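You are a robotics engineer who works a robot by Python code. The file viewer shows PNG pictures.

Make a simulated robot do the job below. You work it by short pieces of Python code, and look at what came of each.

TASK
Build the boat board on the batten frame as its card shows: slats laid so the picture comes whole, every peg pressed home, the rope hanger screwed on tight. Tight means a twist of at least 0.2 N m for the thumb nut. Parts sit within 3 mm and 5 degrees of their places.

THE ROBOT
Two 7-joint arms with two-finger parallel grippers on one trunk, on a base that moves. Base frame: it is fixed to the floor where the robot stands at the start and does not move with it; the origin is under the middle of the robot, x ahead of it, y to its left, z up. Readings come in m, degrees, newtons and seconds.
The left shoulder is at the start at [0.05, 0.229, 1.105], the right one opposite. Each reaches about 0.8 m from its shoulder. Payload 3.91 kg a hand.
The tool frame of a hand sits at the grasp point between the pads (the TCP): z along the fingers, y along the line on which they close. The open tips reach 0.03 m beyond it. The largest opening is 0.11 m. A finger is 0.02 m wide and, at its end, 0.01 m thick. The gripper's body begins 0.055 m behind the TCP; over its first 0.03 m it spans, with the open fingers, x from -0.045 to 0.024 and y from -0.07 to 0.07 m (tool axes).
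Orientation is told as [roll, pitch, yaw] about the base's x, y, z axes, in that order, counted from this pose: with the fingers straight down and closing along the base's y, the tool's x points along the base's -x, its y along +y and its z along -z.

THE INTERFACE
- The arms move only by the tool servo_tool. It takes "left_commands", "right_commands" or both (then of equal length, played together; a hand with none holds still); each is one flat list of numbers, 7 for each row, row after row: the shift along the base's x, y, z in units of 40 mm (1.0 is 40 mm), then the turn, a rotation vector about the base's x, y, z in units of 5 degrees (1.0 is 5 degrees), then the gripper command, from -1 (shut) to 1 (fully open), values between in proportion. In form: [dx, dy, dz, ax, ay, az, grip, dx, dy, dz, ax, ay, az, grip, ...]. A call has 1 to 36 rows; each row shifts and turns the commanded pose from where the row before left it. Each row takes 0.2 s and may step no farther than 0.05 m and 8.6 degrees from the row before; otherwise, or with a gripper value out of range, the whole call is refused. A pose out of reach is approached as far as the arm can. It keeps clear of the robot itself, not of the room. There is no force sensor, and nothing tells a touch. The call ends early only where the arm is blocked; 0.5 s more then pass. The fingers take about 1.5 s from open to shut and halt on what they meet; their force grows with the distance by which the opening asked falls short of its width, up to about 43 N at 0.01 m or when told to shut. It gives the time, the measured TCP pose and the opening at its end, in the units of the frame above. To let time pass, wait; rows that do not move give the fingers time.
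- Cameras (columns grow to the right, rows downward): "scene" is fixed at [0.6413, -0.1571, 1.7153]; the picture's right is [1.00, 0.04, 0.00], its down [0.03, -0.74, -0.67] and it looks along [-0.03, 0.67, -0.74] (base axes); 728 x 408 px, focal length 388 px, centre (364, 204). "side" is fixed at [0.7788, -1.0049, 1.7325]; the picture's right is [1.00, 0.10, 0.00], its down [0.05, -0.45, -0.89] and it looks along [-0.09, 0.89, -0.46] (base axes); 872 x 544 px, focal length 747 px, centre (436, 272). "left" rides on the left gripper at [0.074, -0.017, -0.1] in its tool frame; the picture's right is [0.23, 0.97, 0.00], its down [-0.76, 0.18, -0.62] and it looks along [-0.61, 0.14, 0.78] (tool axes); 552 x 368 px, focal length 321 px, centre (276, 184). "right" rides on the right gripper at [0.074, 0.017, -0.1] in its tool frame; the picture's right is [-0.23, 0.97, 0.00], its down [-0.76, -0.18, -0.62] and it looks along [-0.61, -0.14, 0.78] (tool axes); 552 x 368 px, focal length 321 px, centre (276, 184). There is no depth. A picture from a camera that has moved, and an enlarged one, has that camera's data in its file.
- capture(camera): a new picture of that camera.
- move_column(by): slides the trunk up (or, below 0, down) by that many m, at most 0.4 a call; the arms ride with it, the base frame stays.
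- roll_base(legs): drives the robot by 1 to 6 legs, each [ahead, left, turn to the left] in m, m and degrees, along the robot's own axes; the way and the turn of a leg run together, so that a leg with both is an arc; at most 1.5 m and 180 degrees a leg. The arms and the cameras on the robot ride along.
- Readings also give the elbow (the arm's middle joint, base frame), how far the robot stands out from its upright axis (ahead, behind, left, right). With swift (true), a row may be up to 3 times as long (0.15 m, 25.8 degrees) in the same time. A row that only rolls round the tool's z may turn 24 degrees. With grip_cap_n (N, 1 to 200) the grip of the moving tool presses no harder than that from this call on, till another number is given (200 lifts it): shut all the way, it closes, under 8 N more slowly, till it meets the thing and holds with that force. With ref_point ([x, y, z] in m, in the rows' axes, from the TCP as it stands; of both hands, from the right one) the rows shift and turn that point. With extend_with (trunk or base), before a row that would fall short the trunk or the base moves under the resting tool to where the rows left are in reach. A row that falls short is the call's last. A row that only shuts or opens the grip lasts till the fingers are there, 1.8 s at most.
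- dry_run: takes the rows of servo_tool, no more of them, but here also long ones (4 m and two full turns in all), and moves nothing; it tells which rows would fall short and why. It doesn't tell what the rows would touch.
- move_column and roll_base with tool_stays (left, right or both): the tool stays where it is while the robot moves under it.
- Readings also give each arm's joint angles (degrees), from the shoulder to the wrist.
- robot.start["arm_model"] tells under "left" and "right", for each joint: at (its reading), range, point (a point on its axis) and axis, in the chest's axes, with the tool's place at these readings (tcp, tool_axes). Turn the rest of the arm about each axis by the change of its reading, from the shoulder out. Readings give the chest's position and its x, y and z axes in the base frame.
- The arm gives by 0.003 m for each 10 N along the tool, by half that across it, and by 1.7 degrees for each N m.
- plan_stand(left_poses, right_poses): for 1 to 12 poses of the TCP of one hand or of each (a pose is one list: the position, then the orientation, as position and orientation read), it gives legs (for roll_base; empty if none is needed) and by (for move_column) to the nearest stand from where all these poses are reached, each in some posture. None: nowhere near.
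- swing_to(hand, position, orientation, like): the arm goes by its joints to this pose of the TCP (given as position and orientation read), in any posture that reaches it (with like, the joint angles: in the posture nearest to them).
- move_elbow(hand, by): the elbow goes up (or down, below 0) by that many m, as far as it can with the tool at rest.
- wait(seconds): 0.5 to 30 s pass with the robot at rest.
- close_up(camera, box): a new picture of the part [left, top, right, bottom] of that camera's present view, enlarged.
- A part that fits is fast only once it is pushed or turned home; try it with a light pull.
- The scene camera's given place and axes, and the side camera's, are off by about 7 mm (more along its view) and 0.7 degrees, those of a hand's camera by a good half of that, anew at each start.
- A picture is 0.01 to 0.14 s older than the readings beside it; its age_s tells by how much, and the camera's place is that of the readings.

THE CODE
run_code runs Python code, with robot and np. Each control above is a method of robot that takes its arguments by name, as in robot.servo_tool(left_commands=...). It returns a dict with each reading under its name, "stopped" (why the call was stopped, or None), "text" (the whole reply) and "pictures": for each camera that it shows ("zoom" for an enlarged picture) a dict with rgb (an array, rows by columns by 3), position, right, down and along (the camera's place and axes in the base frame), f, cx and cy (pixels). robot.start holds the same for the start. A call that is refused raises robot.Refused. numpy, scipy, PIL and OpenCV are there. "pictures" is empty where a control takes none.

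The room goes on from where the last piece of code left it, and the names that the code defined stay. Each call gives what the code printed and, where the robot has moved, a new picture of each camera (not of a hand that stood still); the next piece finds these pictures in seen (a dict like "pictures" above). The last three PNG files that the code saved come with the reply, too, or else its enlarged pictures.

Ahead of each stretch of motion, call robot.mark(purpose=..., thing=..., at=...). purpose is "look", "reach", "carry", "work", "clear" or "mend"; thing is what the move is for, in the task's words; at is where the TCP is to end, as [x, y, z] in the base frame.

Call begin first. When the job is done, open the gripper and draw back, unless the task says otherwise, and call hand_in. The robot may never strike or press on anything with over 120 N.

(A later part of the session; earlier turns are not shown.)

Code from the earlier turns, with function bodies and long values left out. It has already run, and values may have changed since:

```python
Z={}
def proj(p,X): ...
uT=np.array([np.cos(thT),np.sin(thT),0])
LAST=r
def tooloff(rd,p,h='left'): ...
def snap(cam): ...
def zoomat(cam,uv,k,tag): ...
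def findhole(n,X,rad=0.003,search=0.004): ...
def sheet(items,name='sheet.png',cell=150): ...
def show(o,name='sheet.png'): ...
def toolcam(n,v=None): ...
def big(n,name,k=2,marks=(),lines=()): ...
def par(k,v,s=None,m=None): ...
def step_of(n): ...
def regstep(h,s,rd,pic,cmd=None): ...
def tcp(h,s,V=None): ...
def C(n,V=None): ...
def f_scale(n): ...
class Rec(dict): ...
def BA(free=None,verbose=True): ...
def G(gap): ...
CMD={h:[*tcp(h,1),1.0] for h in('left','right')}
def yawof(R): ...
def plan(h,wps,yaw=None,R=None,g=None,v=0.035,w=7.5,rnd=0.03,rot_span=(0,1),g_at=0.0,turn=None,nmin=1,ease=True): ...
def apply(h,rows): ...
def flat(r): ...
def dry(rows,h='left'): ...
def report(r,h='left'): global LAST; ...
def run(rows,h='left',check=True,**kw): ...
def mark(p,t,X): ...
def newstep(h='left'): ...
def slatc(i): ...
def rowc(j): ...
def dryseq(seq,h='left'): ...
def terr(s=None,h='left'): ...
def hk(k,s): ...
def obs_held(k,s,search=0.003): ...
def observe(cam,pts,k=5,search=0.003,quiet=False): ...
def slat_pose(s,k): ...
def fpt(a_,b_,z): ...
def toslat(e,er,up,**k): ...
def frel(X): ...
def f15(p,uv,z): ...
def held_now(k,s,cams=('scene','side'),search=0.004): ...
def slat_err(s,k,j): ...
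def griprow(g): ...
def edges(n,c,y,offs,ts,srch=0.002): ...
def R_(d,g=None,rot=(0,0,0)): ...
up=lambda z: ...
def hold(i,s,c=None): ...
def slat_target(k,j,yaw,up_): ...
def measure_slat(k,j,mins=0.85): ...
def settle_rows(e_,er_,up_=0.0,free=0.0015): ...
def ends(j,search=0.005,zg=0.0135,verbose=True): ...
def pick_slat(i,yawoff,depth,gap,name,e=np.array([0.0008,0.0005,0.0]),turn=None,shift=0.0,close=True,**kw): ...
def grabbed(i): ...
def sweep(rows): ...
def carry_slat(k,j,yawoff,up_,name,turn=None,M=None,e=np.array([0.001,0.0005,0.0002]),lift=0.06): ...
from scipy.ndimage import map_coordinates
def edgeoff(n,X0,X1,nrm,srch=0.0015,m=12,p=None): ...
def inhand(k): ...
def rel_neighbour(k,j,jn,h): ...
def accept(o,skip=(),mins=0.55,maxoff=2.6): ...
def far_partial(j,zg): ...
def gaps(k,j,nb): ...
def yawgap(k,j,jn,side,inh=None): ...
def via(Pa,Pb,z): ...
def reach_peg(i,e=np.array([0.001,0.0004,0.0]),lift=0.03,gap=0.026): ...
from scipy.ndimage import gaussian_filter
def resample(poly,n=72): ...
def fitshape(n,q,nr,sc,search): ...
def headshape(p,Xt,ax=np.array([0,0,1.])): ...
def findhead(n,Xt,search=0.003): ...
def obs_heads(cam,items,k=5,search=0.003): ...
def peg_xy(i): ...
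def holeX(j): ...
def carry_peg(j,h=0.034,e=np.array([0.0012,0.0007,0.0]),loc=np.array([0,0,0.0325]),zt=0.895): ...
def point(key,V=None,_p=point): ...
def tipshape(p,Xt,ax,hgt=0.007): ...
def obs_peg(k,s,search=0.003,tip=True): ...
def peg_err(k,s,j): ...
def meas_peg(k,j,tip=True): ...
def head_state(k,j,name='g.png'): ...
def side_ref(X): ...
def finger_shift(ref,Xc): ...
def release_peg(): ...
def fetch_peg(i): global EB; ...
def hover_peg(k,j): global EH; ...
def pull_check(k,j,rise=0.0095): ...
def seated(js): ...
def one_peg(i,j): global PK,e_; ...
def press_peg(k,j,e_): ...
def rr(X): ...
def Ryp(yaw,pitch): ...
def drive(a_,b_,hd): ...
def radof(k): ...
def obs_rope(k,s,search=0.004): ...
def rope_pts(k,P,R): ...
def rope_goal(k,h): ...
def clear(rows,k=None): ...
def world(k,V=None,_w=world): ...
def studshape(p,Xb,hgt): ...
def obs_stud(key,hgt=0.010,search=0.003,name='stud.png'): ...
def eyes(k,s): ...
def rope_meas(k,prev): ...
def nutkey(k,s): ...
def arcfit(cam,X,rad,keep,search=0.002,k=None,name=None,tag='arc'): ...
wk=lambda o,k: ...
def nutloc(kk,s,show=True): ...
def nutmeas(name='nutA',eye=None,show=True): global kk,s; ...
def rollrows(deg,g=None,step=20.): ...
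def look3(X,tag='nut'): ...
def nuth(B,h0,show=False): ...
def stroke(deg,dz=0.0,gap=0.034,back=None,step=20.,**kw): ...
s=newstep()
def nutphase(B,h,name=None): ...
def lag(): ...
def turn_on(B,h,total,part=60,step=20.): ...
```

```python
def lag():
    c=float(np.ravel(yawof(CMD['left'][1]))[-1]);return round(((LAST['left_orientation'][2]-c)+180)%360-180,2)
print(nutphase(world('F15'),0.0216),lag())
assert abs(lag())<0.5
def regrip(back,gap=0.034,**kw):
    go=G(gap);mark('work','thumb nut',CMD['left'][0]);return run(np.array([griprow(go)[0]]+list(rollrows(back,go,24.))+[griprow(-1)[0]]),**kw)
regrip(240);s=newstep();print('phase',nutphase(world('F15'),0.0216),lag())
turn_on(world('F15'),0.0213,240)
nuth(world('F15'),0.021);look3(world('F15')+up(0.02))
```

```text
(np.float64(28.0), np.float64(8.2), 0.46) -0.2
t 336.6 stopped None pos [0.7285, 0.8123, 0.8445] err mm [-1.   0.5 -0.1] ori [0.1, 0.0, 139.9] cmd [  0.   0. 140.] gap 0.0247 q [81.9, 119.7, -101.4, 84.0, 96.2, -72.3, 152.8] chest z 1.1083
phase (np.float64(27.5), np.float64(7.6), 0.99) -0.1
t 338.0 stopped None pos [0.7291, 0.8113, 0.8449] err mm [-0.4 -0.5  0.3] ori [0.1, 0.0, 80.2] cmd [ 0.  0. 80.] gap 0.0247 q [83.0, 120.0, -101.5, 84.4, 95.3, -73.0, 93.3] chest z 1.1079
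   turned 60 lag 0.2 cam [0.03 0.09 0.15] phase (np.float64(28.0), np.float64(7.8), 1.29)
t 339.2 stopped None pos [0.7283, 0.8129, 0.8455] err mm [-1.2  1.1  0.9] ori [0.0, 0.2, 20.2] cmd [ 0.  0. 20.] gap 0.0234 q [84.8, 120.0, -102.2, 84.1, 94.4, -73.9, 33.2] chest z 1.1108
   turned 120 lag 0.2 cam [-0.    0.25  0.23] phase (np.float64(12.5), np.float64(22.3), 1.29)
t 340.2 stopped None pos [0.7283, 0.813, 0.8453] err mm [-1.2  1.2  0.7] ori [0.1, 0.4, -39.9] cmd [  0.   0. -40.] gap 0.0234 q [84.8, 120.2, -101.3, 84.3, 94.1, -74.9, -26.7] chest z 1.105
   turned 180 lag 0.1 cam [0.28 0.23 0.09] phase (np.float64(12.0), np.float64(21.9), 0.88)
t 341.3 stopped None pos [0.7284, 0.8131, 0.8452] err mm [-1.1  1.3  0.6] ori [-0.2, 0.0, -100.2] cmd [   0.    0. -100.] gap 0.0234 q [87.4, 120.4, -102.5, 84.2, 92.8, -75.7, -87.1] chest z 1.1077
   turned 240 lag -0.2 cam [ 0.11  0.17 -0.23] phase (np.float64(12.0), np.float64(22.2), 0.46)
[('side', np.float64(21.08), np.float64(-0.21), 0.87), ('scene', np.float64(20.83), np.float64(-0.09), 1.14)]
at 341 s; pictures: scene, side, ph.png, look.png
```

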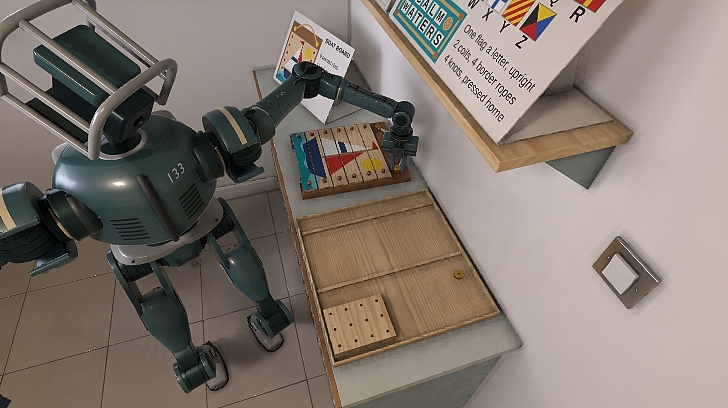

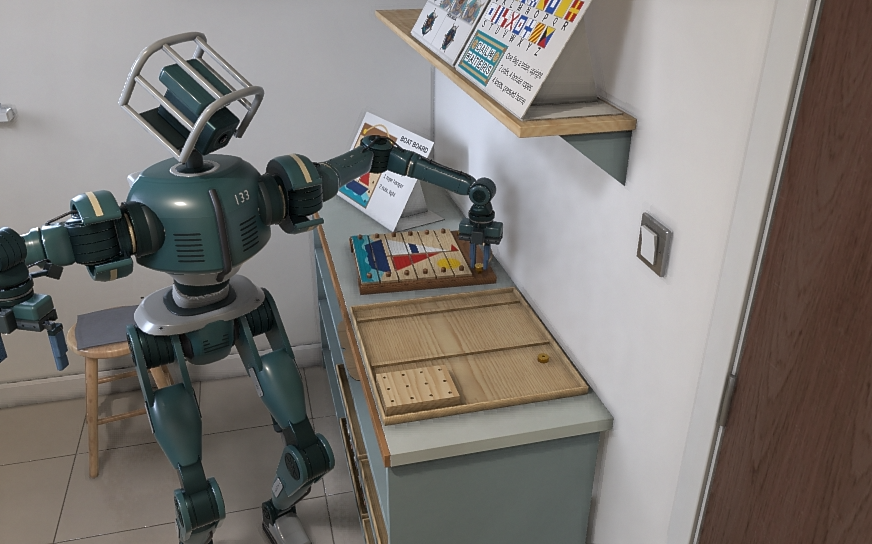

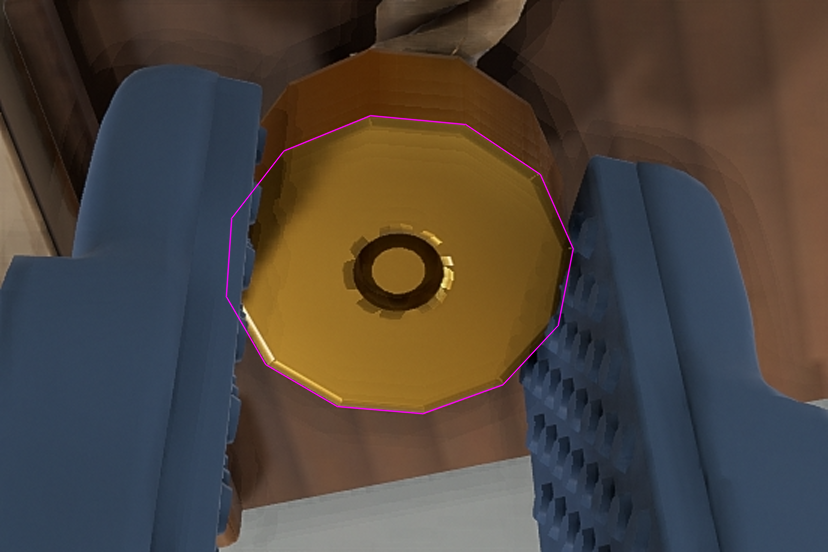

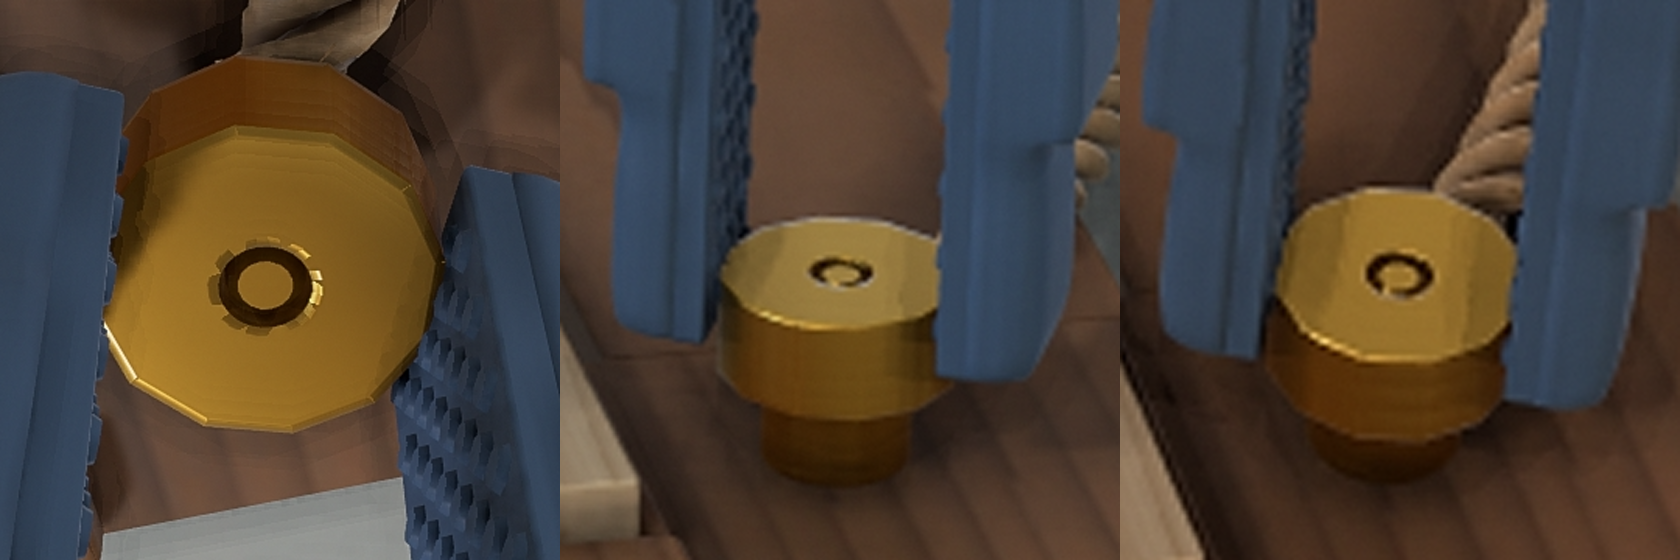

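```python
def regrip(back,gap=0.034,dz=0.,**kw):
    go=G(gap);mark('work','thumb nut',CMD['left'][0]+up(dz))
    return run(np.array([griprow(go)[0]]+list(rollrows(back,go,24.))+([R_(up(dz),go)] if dz else [])+[griprow(-1)[0]]),**kw)
def turn_on(B,h,total,part=50,step=17.):
    done=0;p0=nutphase(B,h)[1]
    while done<total-1e-6:
        d=min(part,total-done);run(rollrows(-d,-1,step));done+=d;s=newstep();ph=nutphase(B,h,'ph.png');sl=(ph[1]-p0+3)%30-3;p0=ph[1]
        print('   turned',done,'lag',lag(),'cam',terr(s)[1].round(2),'phase',ph,'slip mod 30',round(sl,1))
        if lag()>0.45 or abs(sl)>3: break
    return done
regrip(240,dz=-0.0008);s=newstep();print('phase',nutphase(world('F15'),0.021),lag())
turn_on(world('F15'),0.021,240)
nuth(world('F15'),0.0207);look3(world('F15')+up(0.02))
```

```text
t 345.2 stopped None pos [0.7283, 0.8121, 0.8458] err mm [-1.2  0.3  2. ] ori [0.2, 0.1, 140.1] cmd [  0.   0. 140.] gap 0.0253 q [81.6, 119.8, -100.9, 84.2, 96.4, -72.3, 152.9] chest z 1.1077
phase (np.float64(12.5), np.float64(22.4), 1.07) 0.1
t 346.4 stopped None pos [0.7284, 0.8125, 0.845] err mm [-1.1  0.7  1.2] ori [0.1, 0.2, 90.0] cmd [ 0.  0. 90.] gap 0.0242 q [83.1, 120.0, -101.4, 84.2, 95.6, -73.2, 102.8] chest z 1.1075
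   turned 50 lag -0.0 cam [-0.18  0.1   0.  ] phase (np.float64(29.5), np.float64(29.5), 0.91) slip mod 30 7.1
[('side', np.float64(20.93), np.float64(-0.26), 0.91), ('scene', np.float64(20.76), np.float64(-0.16), 1.19)]
at 346 s; pictures: scene, left, side, ph.png, look.png
```

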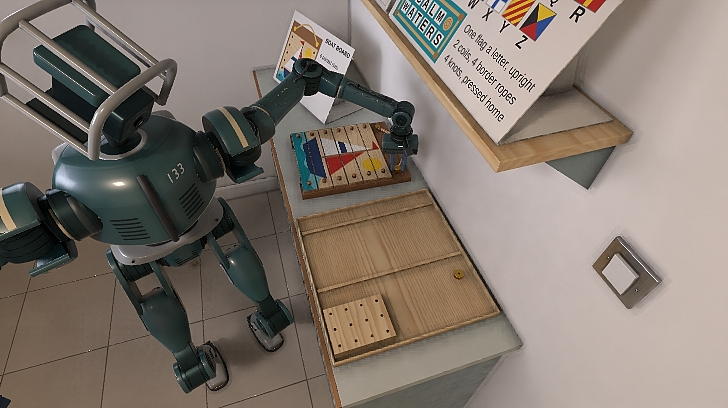

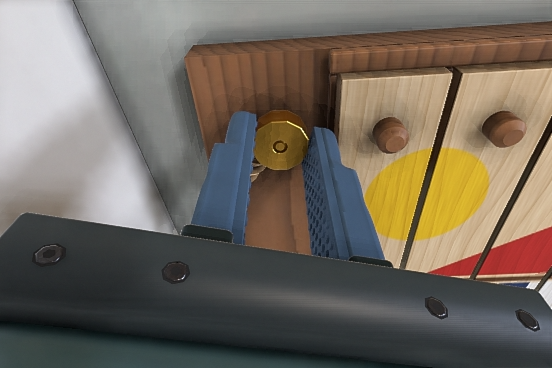

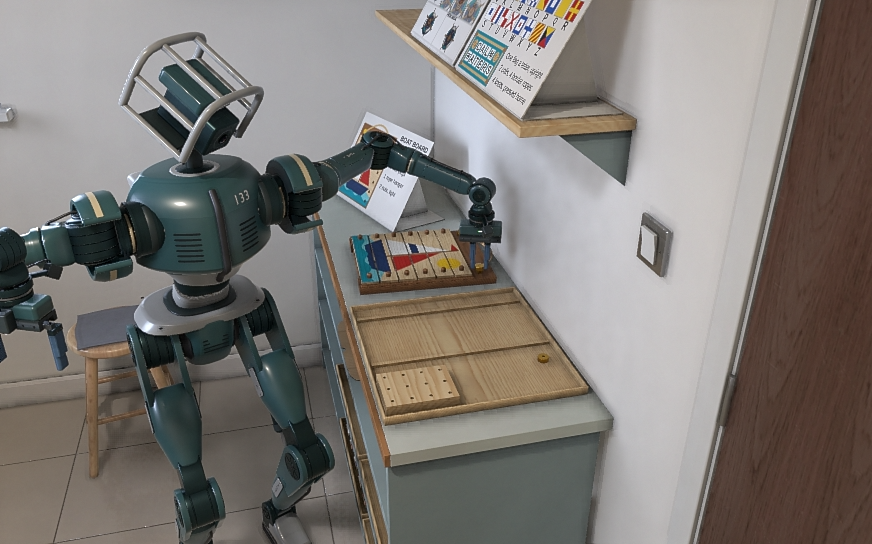

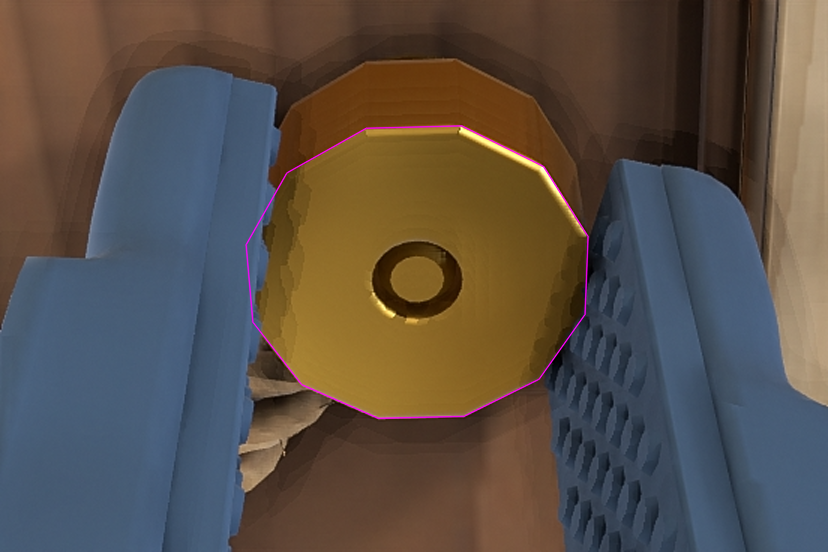

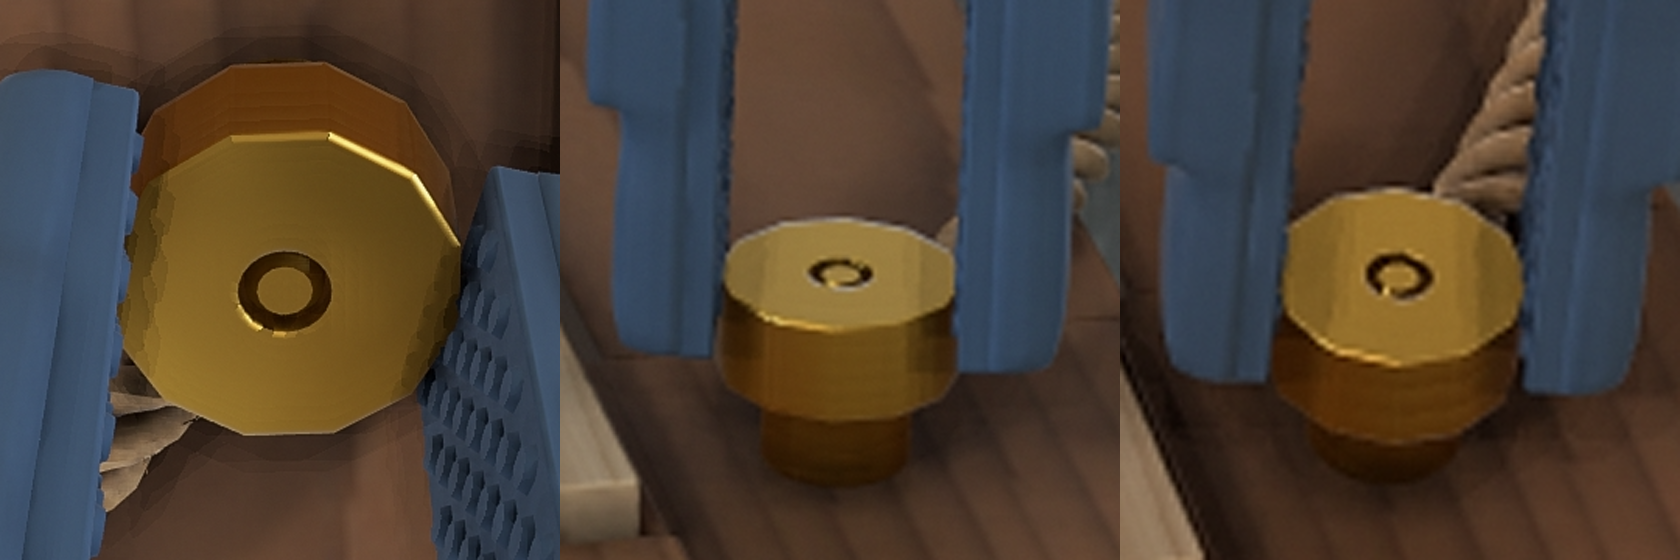

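```python
mark('work','thumb nut',CMD['left'][0])
turn_on(world('F15'),0.0208,190)
nuth(world('F15'),0.0207);look3(world('F15')+up(0.02))
```

```text
t 348.1 stopped None pos [0.7281, 0.8128, 0.845] err mm [-1.4  1.   1.2] ori [0.1, 0.2, 40.4] cmd [ 0.  0. 40.] gap 0.024 q [84.7, 120.1, -102.0, 84.1, 94.6, -74.0, 53.2] chest z 1.1079
   turned 50 lag 0.4 cam [-0.06  0.21  0.38] phase (np.float64(24.0), np.float64(13.6), 1.31) slip mod 30 12.1
[('side', np.float64(20.42), np.float64(0.89), 0.45), ('scene', np.float64(20.69), np.float64(-0.16), 0.76)]
at 348 s; pictures: scene, left, side, ph.png, look.png
```

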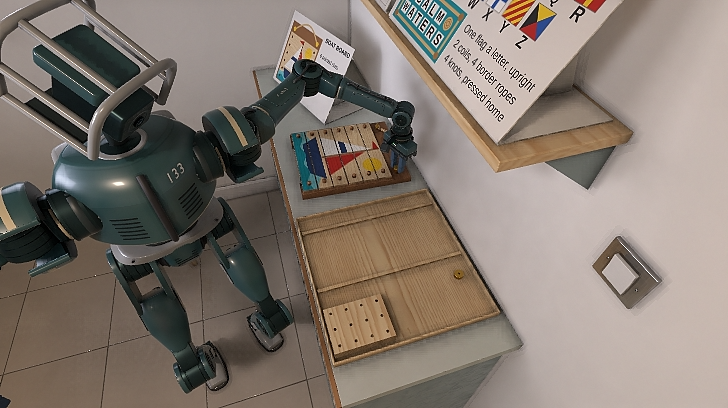

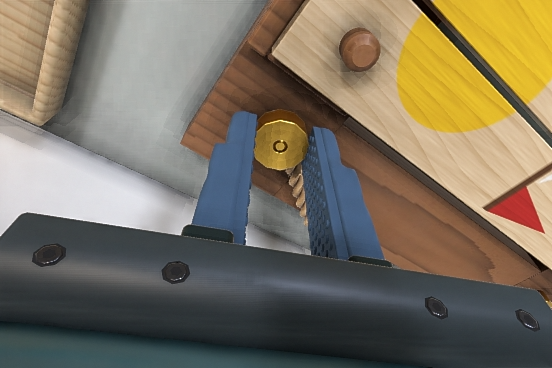

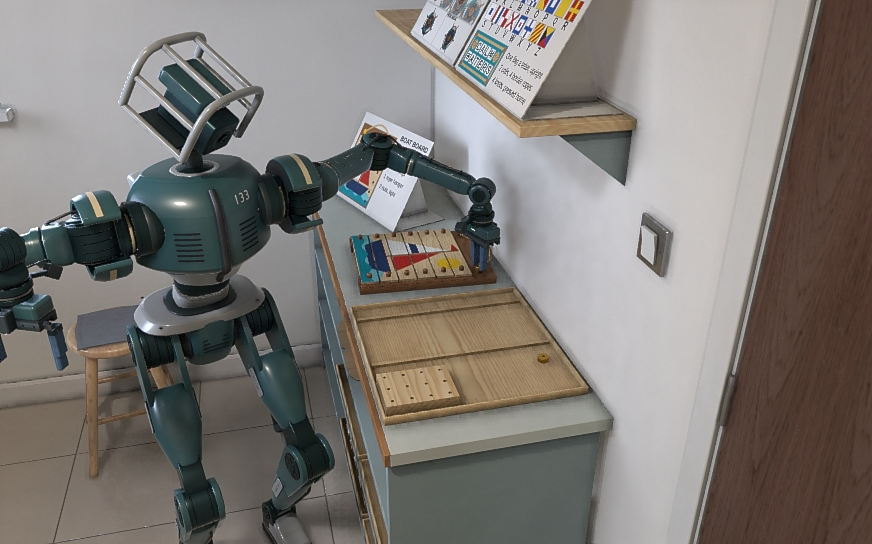

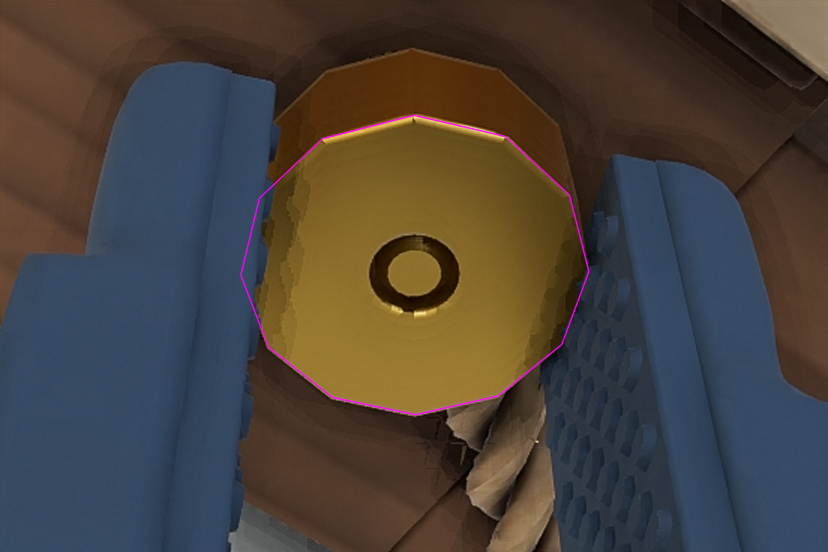

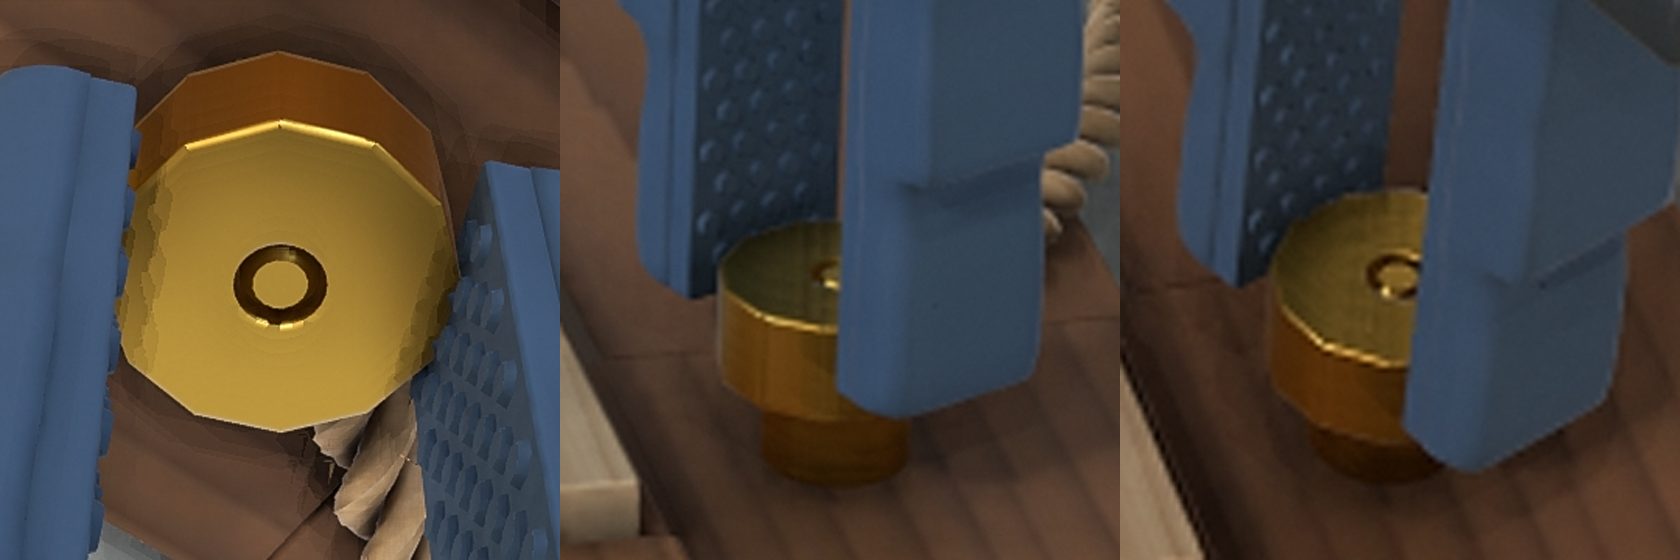

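```python
mark('work','thumb nut',CMD['left'][0])
turn_on(world('F15'),0.0208,20,part=20,step=10)
print(LAST['left_joint angles'])
```

```text
t 348.9 stopped None pos [0.7283, 0.813, 0.8445] err mm [-1.2  1.2  0.7] ori [0.2, 0.1, 20.2] cmd [ 0.  0. 20.] gap 0.0248 q [84.3, 120.0, -101.9, 84.1, 94.7, -73.8, 33.1] chest z 1.1079
   turned 20 lag 0.2 cam [0.12 0.18 0.16] phase (np.float64(18.0), np.float64(27.8), 1.31) slip mod 30 14.2
[84.3, 120.0, -101.9, 84.1, 94.7, -73.8, 33.1]
at 349 s; pictures: scene, left, side, ph.png
```

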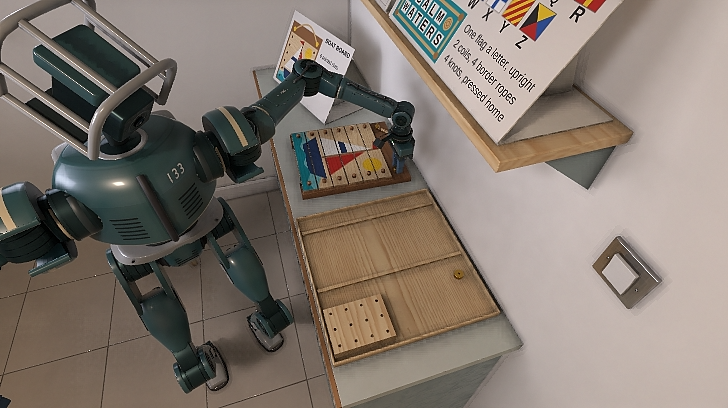

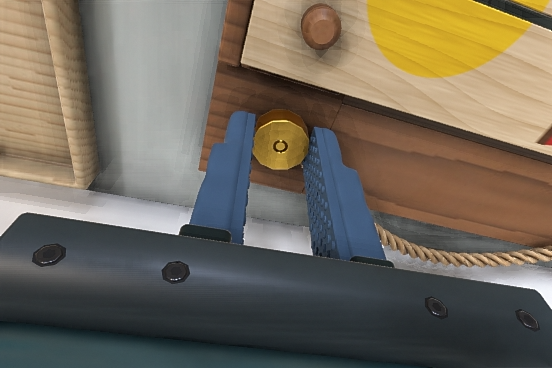

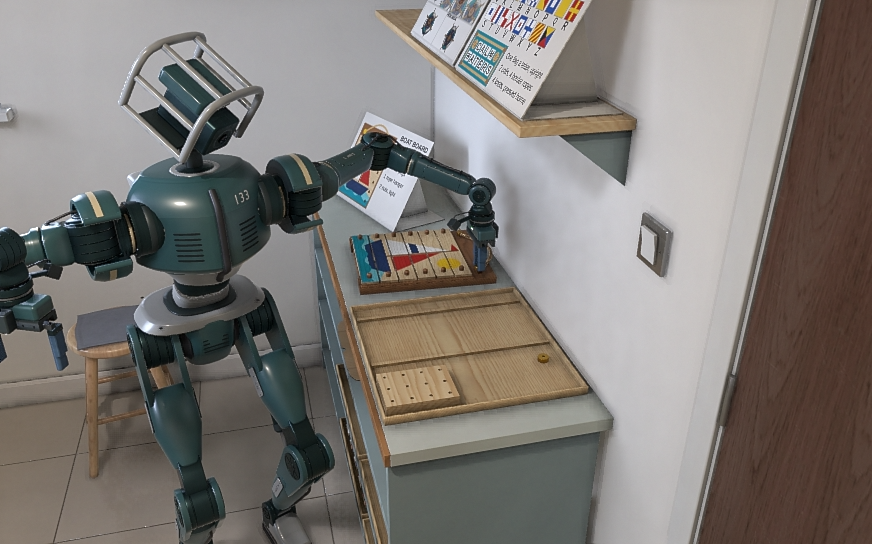

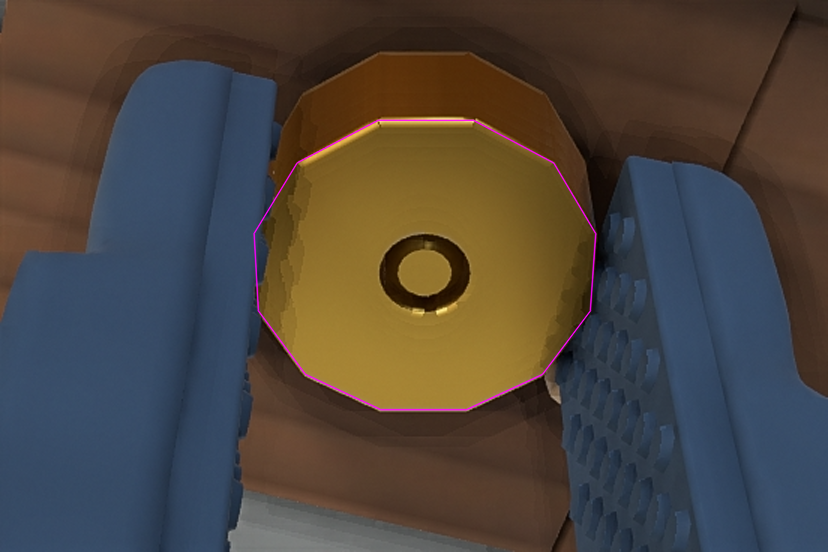

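```python
mark('work','thumb nut',CMD['left'][0])
run(np.array([griprow(-1)[0]]+list(rollrows(-20,-1,10))),grip_cap_n=35)
s=newstep();print(lag(),terr(s)[1].round(2),nutphase(world('F15'),0.0207,'ph.png'))
run(rollrows(-20,-1,10))
s=newstep();print(lag(),terr(s)[1].round(2),nutphase(world('F15'),0.0207,'ph.png'))
seated([0,1,10,11])
```

```text
t 350.0 stopped None pos [0.729, 0.814, 0.8445] err mm [-0.5  2.2  0.7] ori [0.1, 0.1, -0.1] cmd [ 0.  0. -0.] gap 0.0234 q [84.4, 120.2, -101.2, 84.3, 94.5, -74.4, 12.9] chest z 1.1045
-0.1 [ 0.07  0.08 -0.1 ] (np.float64(18.0), np.float64(18.1), 1.16)
t 350.7 stopped None pos [0.7288, 0.8139, 0.8445] err mm [-0.7  2.1  0.7] ori [0.1, 0.0, -19.5] cmd [  0.   0. -20.] gap 0.0247 q [84.1, 120.2, -101.2, 84.4, 94.6, -74.2, -6.4] chest z 1.1046
0.5 [ 0.14 -0.03  0.52] (np.float64(15.0), np.float64(4.5), 0.91)
0 [('scene', 0.96, [-0.33, -0.13]), ('side', 0.92, [-0.21, 0.02])]
1 [('scene', 0.87, [0.08, -0.31]), ('side', 0.88, [0.11, -0.2])]
10 [('scene', 0.87, [-0.21, 0.15]), ('side', 0.86, [-0.3, 0.06])]
11 [('scene', 0.88, [-0.19, 0.08]), ('side', 0.89, [-0.22, 0.07])]
at 351 s; pictures: scene, left, side, ph.png, heads.png
```

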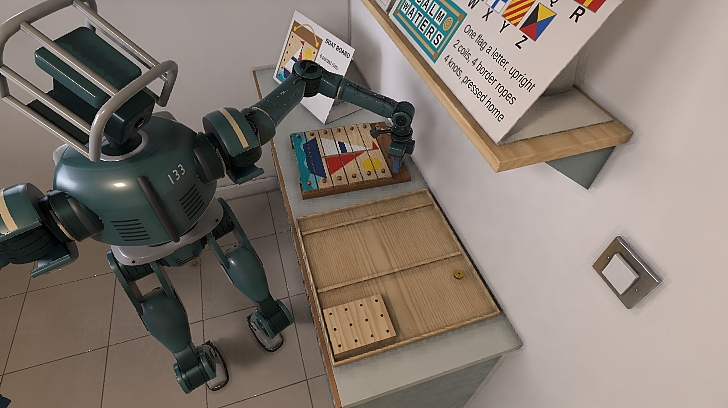

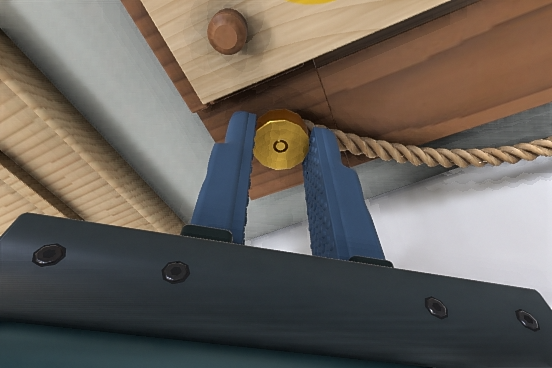

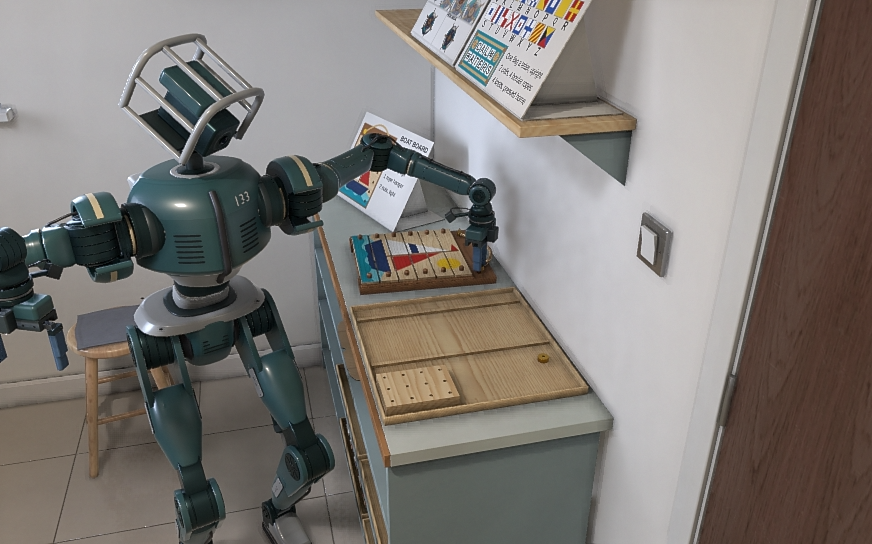

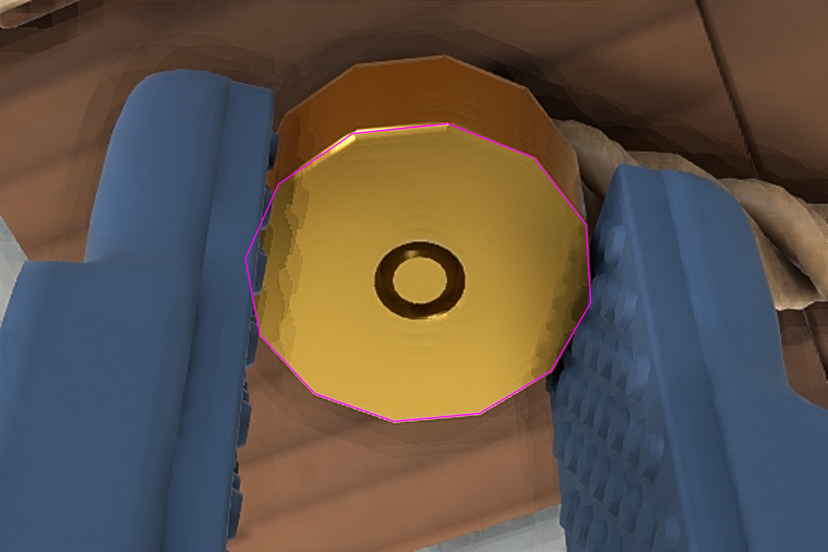

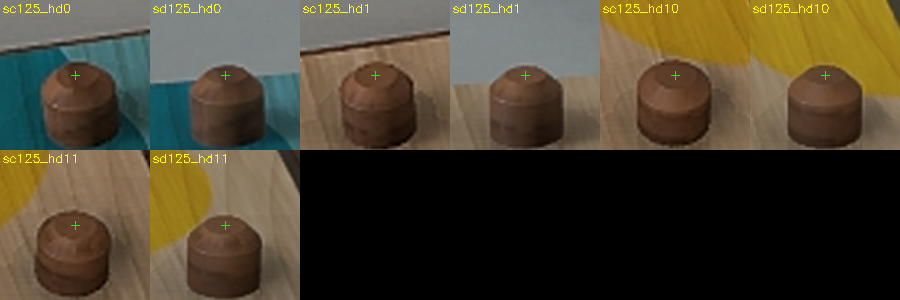

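```python
mark('work','thumb nut',CMD['left'][0])
run(rollrows(-33,-1,11),grip_cap_n=200)
s=newstep();print(lag(),terr(s)[1].round(2),nutphase(world('F15'),0.0207,'ph.png'))
run(rollrows(-6,-1,6))
s=newstep();print(lag(),terr(s)[1].round(2),nutphase(world('F15'),0.0207,'ph.png'))
```

```text
t 351.6 stopped None pos [0.7293, 0.8129, 0.8451] err mm [-0.2  1.1  1.3] ori [0.0, 0.0, -53.1] cmd [  0.   0. -53.] gap 0.0231 q [86.5, 120.3, -102.4, 84.3, 93.4, -74.8, -40.0] chest z 1.1067
-0.1 [-0.03  0.02 -0.09] (np.float64(12.5), np.float64(5.6), 0.81)
t 352.2 stopped None pos [0.7293, 0.8127, 0.8452] err mm [-0.2  0.9  1.4] ori [-0.1, -0.1, -58.6] cmd [  0.   0. -59.] gap 0.0231 q [86.3, 120.3, -102.3, 84.3, 93.6, -74.7, -45.6] chest z 1.1067
0.4 [-0.07 -0.02  0.36] (np.float64(10.5), np.float64(9.1), 0.78)
at 352 s; pictures: scene, left, side, ph.png
```

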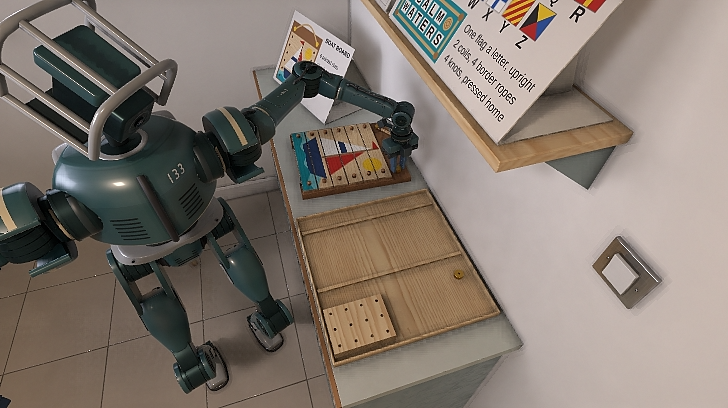

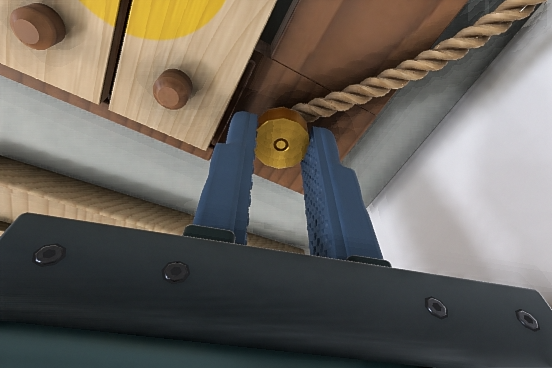

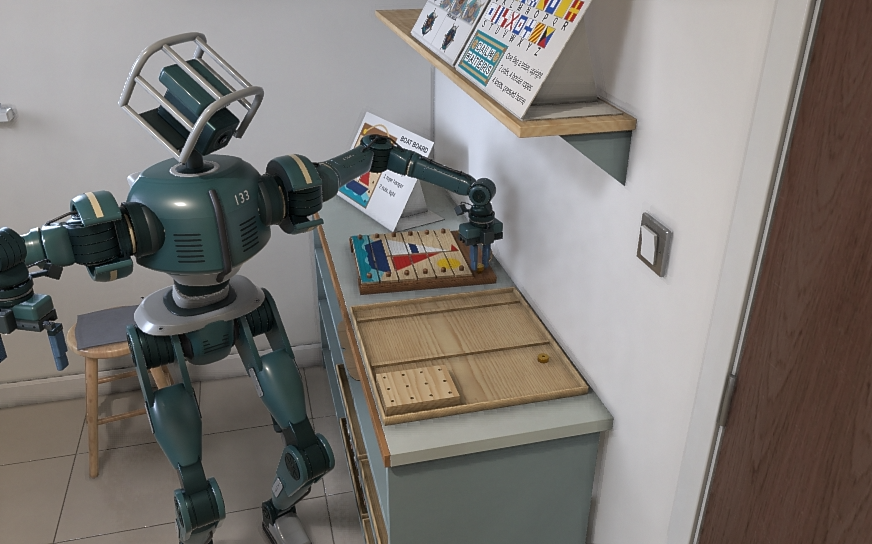

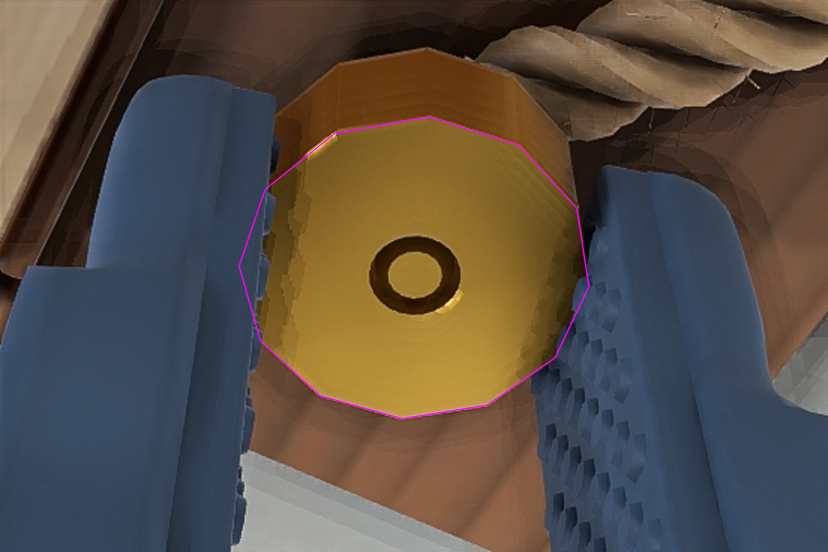

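```python
mark('work','thumb nut',CMD['left'][0])
for i in range(2):
    run(rollrows(-6,-1,6))
    s=newstep();print(lag(),terr(s)[1].round(2),nutphase(world('F15'),0.0207,'ph.png'))
```

```text
t 352.9 stopped None pos [0.7291, 0.8127, 0.8452] err mm [-0.4  0.9  1.4] ori [0.0, -0.3, -64.6] cmd [  0.   0. -65.] gap 0.0231 q [86.3, 120.5, -102.3, 84.3, 93.8, -74.5, -51.7] chest z 1.1067
0.4 [-0.29 -0.2   0.34] (np.float64(5.0), np.float64(9.6), 0.73)
t 353.5 stopped None pos [0.729, 0.8128, 0.8453] err mm [-0.5  1.   1.5] ori [0.2, -0.2, -70.3] cmd [  0.   0. -71.] gap 0.0235 q [86.1, 120.4, -102.2, 84.4, 93.7, -74.5, -57.2] chest z 1.1067
0.7 [-0.09 -0.2   0.56] (np.float64(0.5), np.float64(10.8), 0.66)
at 354 s; pictures: scene, left, side, ph.png
```

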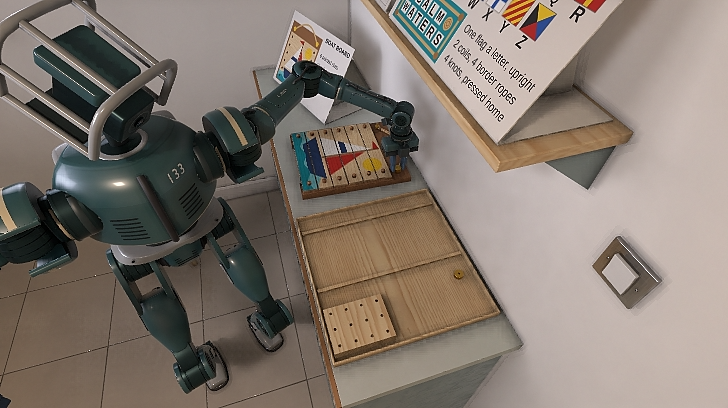

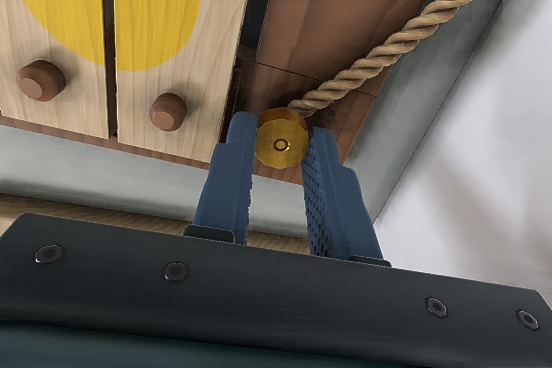

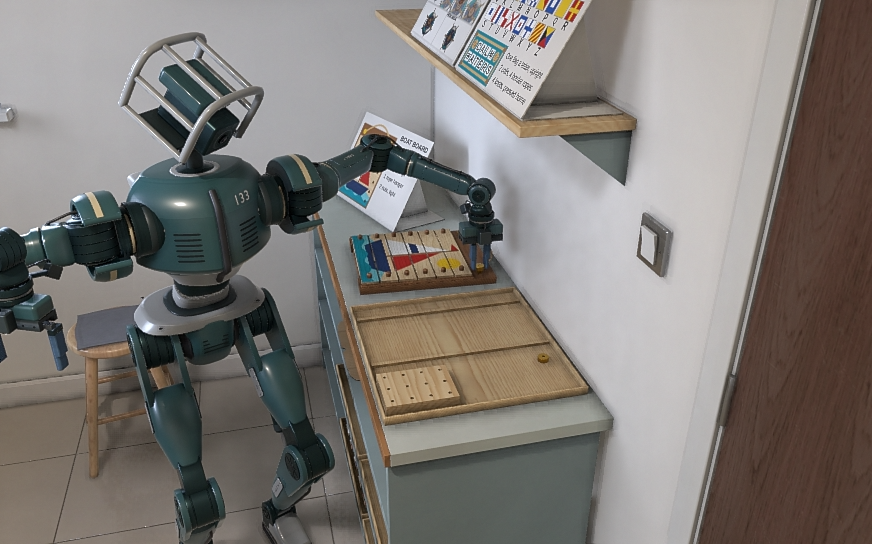

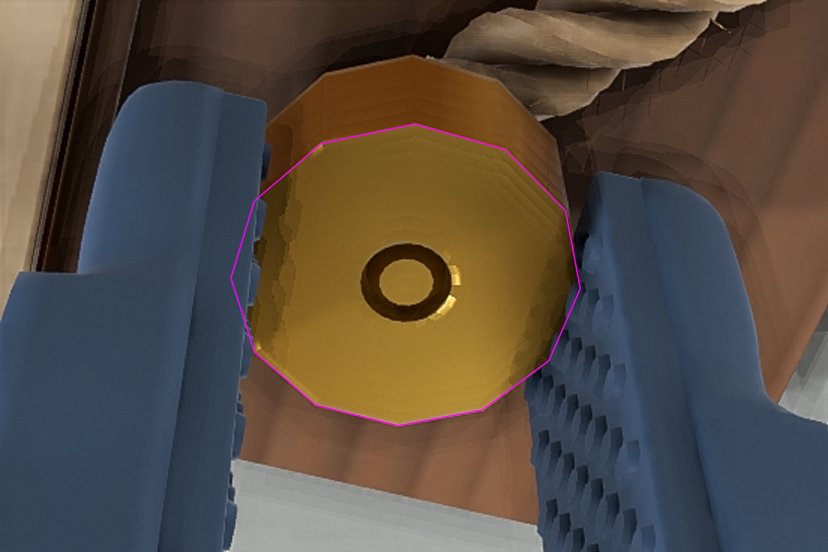

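```python
mark('work','thumb nut',CMD['left'][0])
p0=10.8
for i in range(3):
    run(rollrows(-9,-1,9))
    s=newstep();ph=nutphase(world('F15'),0.0207,'ph.png');print(lag(),terr(s)[1].round(2),ph)
    if (ph[1]-p0)%30>6 and (ph[1]-p0)%30<20: break
    p0=ph[1]
```

```text
t 354.9 stopped None pos [0.729, 0.8126, 0.8456] err mm [-0.5  0.8  1.8] ori [0.0, 0.3, -79.5] cmd [  0.   0. -80.] gap 0.0237 q [85.7, 120.2, -102.0, 84.5, 93.5, -74.7, -66.1] chest z 1.1067
0.5 [0.23 0.04 0.47] (np.float64(23.5), np.float64(13.0), 0.51)
t 356.4 stopped None pos [0.7288, 0.8126, 0.8456] err mm [-0.7  0.8  1.8] ori [0.0, -0.1, -88.2] cmd [  0.   0. -89.] gap 0.0239 q [85.7, 120.3, -102.1, 84.4, 93.9, -74.5, -75.1] chest z 1.1067
0.8 [-0.04 -0.01  0.63] (np.float64(17.0), np.float64(15.2), 0.46)
t 358.0 stopped None pos [0.7278, 0.8113, 0.8436] err mm [-1.7 -0.5 -0.2] ori [0.0, -0.3, -97.6] cmd [  0.   0. -98.] gap 0.0242 q [87.8, 120.5, -102.9, 84.2, 93.0, -75.3, -84.7] chest z 1.1085
0.4 [-0.29  0.06  0.36] (np.float64(12.0), np.float64(19.6), 0.47)
at 358 s; pictures: scene, left, side, ph.png
```

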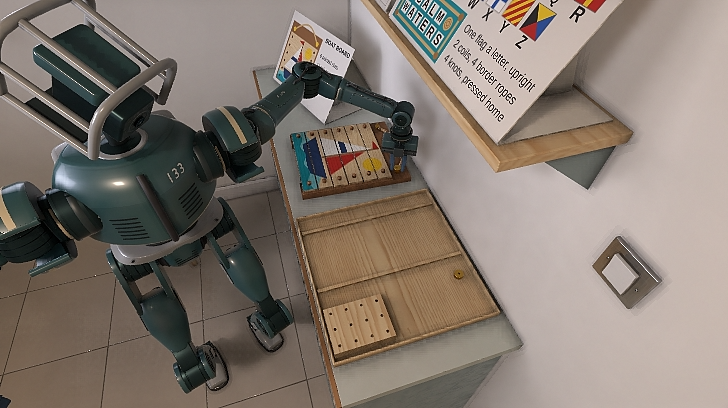

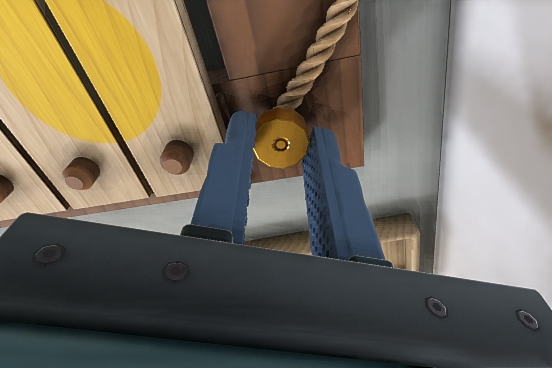

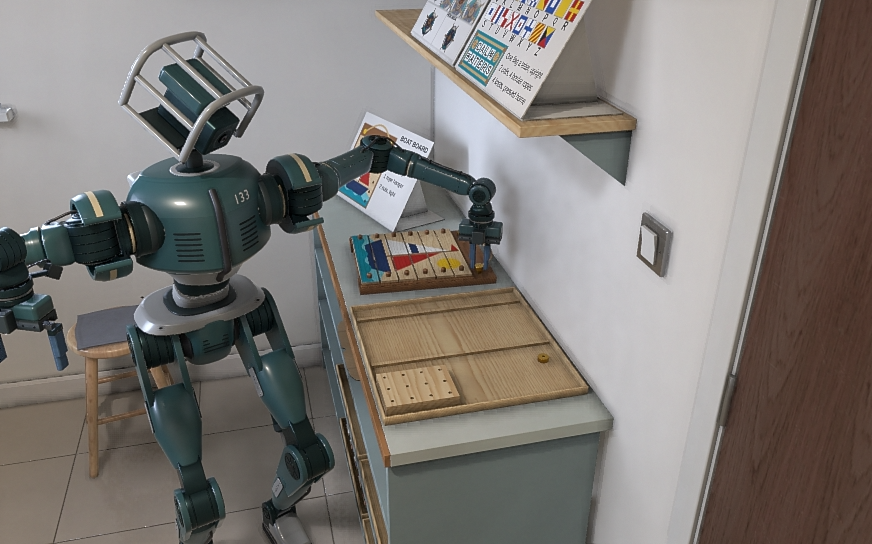

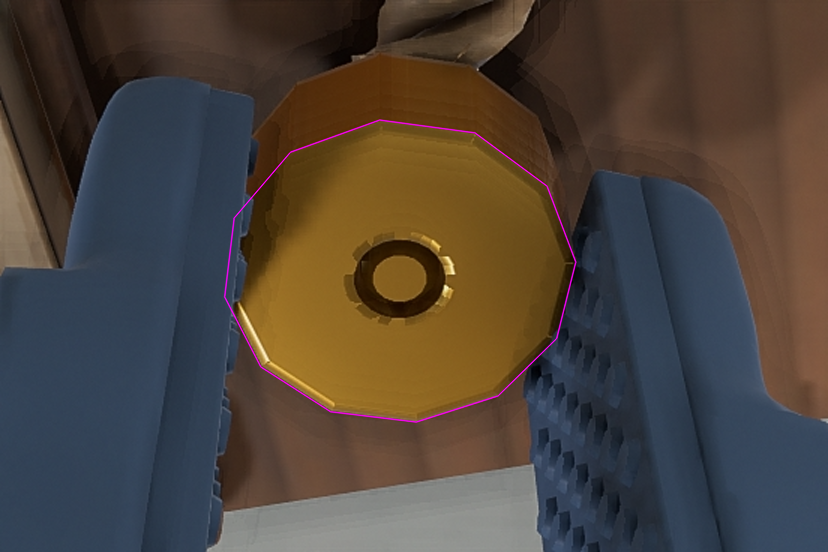

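```python
nuth(world('F15'),0.0206)
N1=world('N1');print(N1)
o=observe('side',['N1'],12,0.003);o=observe('scene',['N1'],12,0.003)
P=CMD['left'][0].copy();Tp=N1+up(0.0215+0.018)
go=G(0.037)
r0=griprow(go)
CMD['left'][2]=go
rows=plan('left',[P+up(0.035),Tp+up(0.04)-uT*0.005,Tp],yaw=19.9,g=go,v=0.03,w=8.2,rnd=0.035,rot_span=(0.06,0.85))
CMD['left'][2]=-1.0
rows=np.r_[r0,rows];print(len(rows));clear(rows);print(dry(rows))
Pp=P.copy()
print(np.round(P+np.cumsum(rows[:,:3],0)*0.04,3), np.round(np.cumsum(rows[:,5])*5))
```

```text
[('side', np.float64(21.04), np.float64(-0.13), 0.87), ('scene', np.float64(20.82), np.float64(-0.18), 1.17)]
[0.8924 0.4213 0.7962]
side N1 [543. 356.] score 0.96 off mm [-0. -0.]
scene N1 [459. 274.] score 1.18 off mm [-0.1 -0. ]
23
hand to wall 17.5 mm, to card edge 291 mm 
every row is in reach
[[0.73  0.812 0.844]
 [0.73  0.812 0.848]
 [0.73  0.811 0.86 ]
 [0.735 0.799 0.875]
 [0.744 0.776 0.878]
 [0.753 0.753 0.878]
 [0.763 0.73  0.878]
 [0.772 0.706 0.878]
 [0.781 0.683 0.878]
 [0.791 0.66  0.878]
 [0.8   0.637 0.877]
 [0.81  0.613 0.877]
 [0.819 0.59  0.877]
 [0.828 0.567 0.877]
 [0.838 0.544 0.877]
 [0.847 0.521 0.876]
 [0.856 0.497 0.876]
 [0.866 0.474 0.876]
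 [0.875 0.451 0.876]
 [0.885 0.429 0.87 ]
 [0.89  0.421 0.852]
 [0.892 0.421 0.84 ]
 [0.892 0.421 0.836]] [  0.   0.   0.   3.  11.  19.  26.  34.  42.  50.  58.  66.  74.  81.  89.  97. 105. 113. 118. 118. 118. 118. 118.]
at 358 s; pictures: scene, side, 1845_zoom.png, 1847_zoom.png, 1849_zoom.png
```

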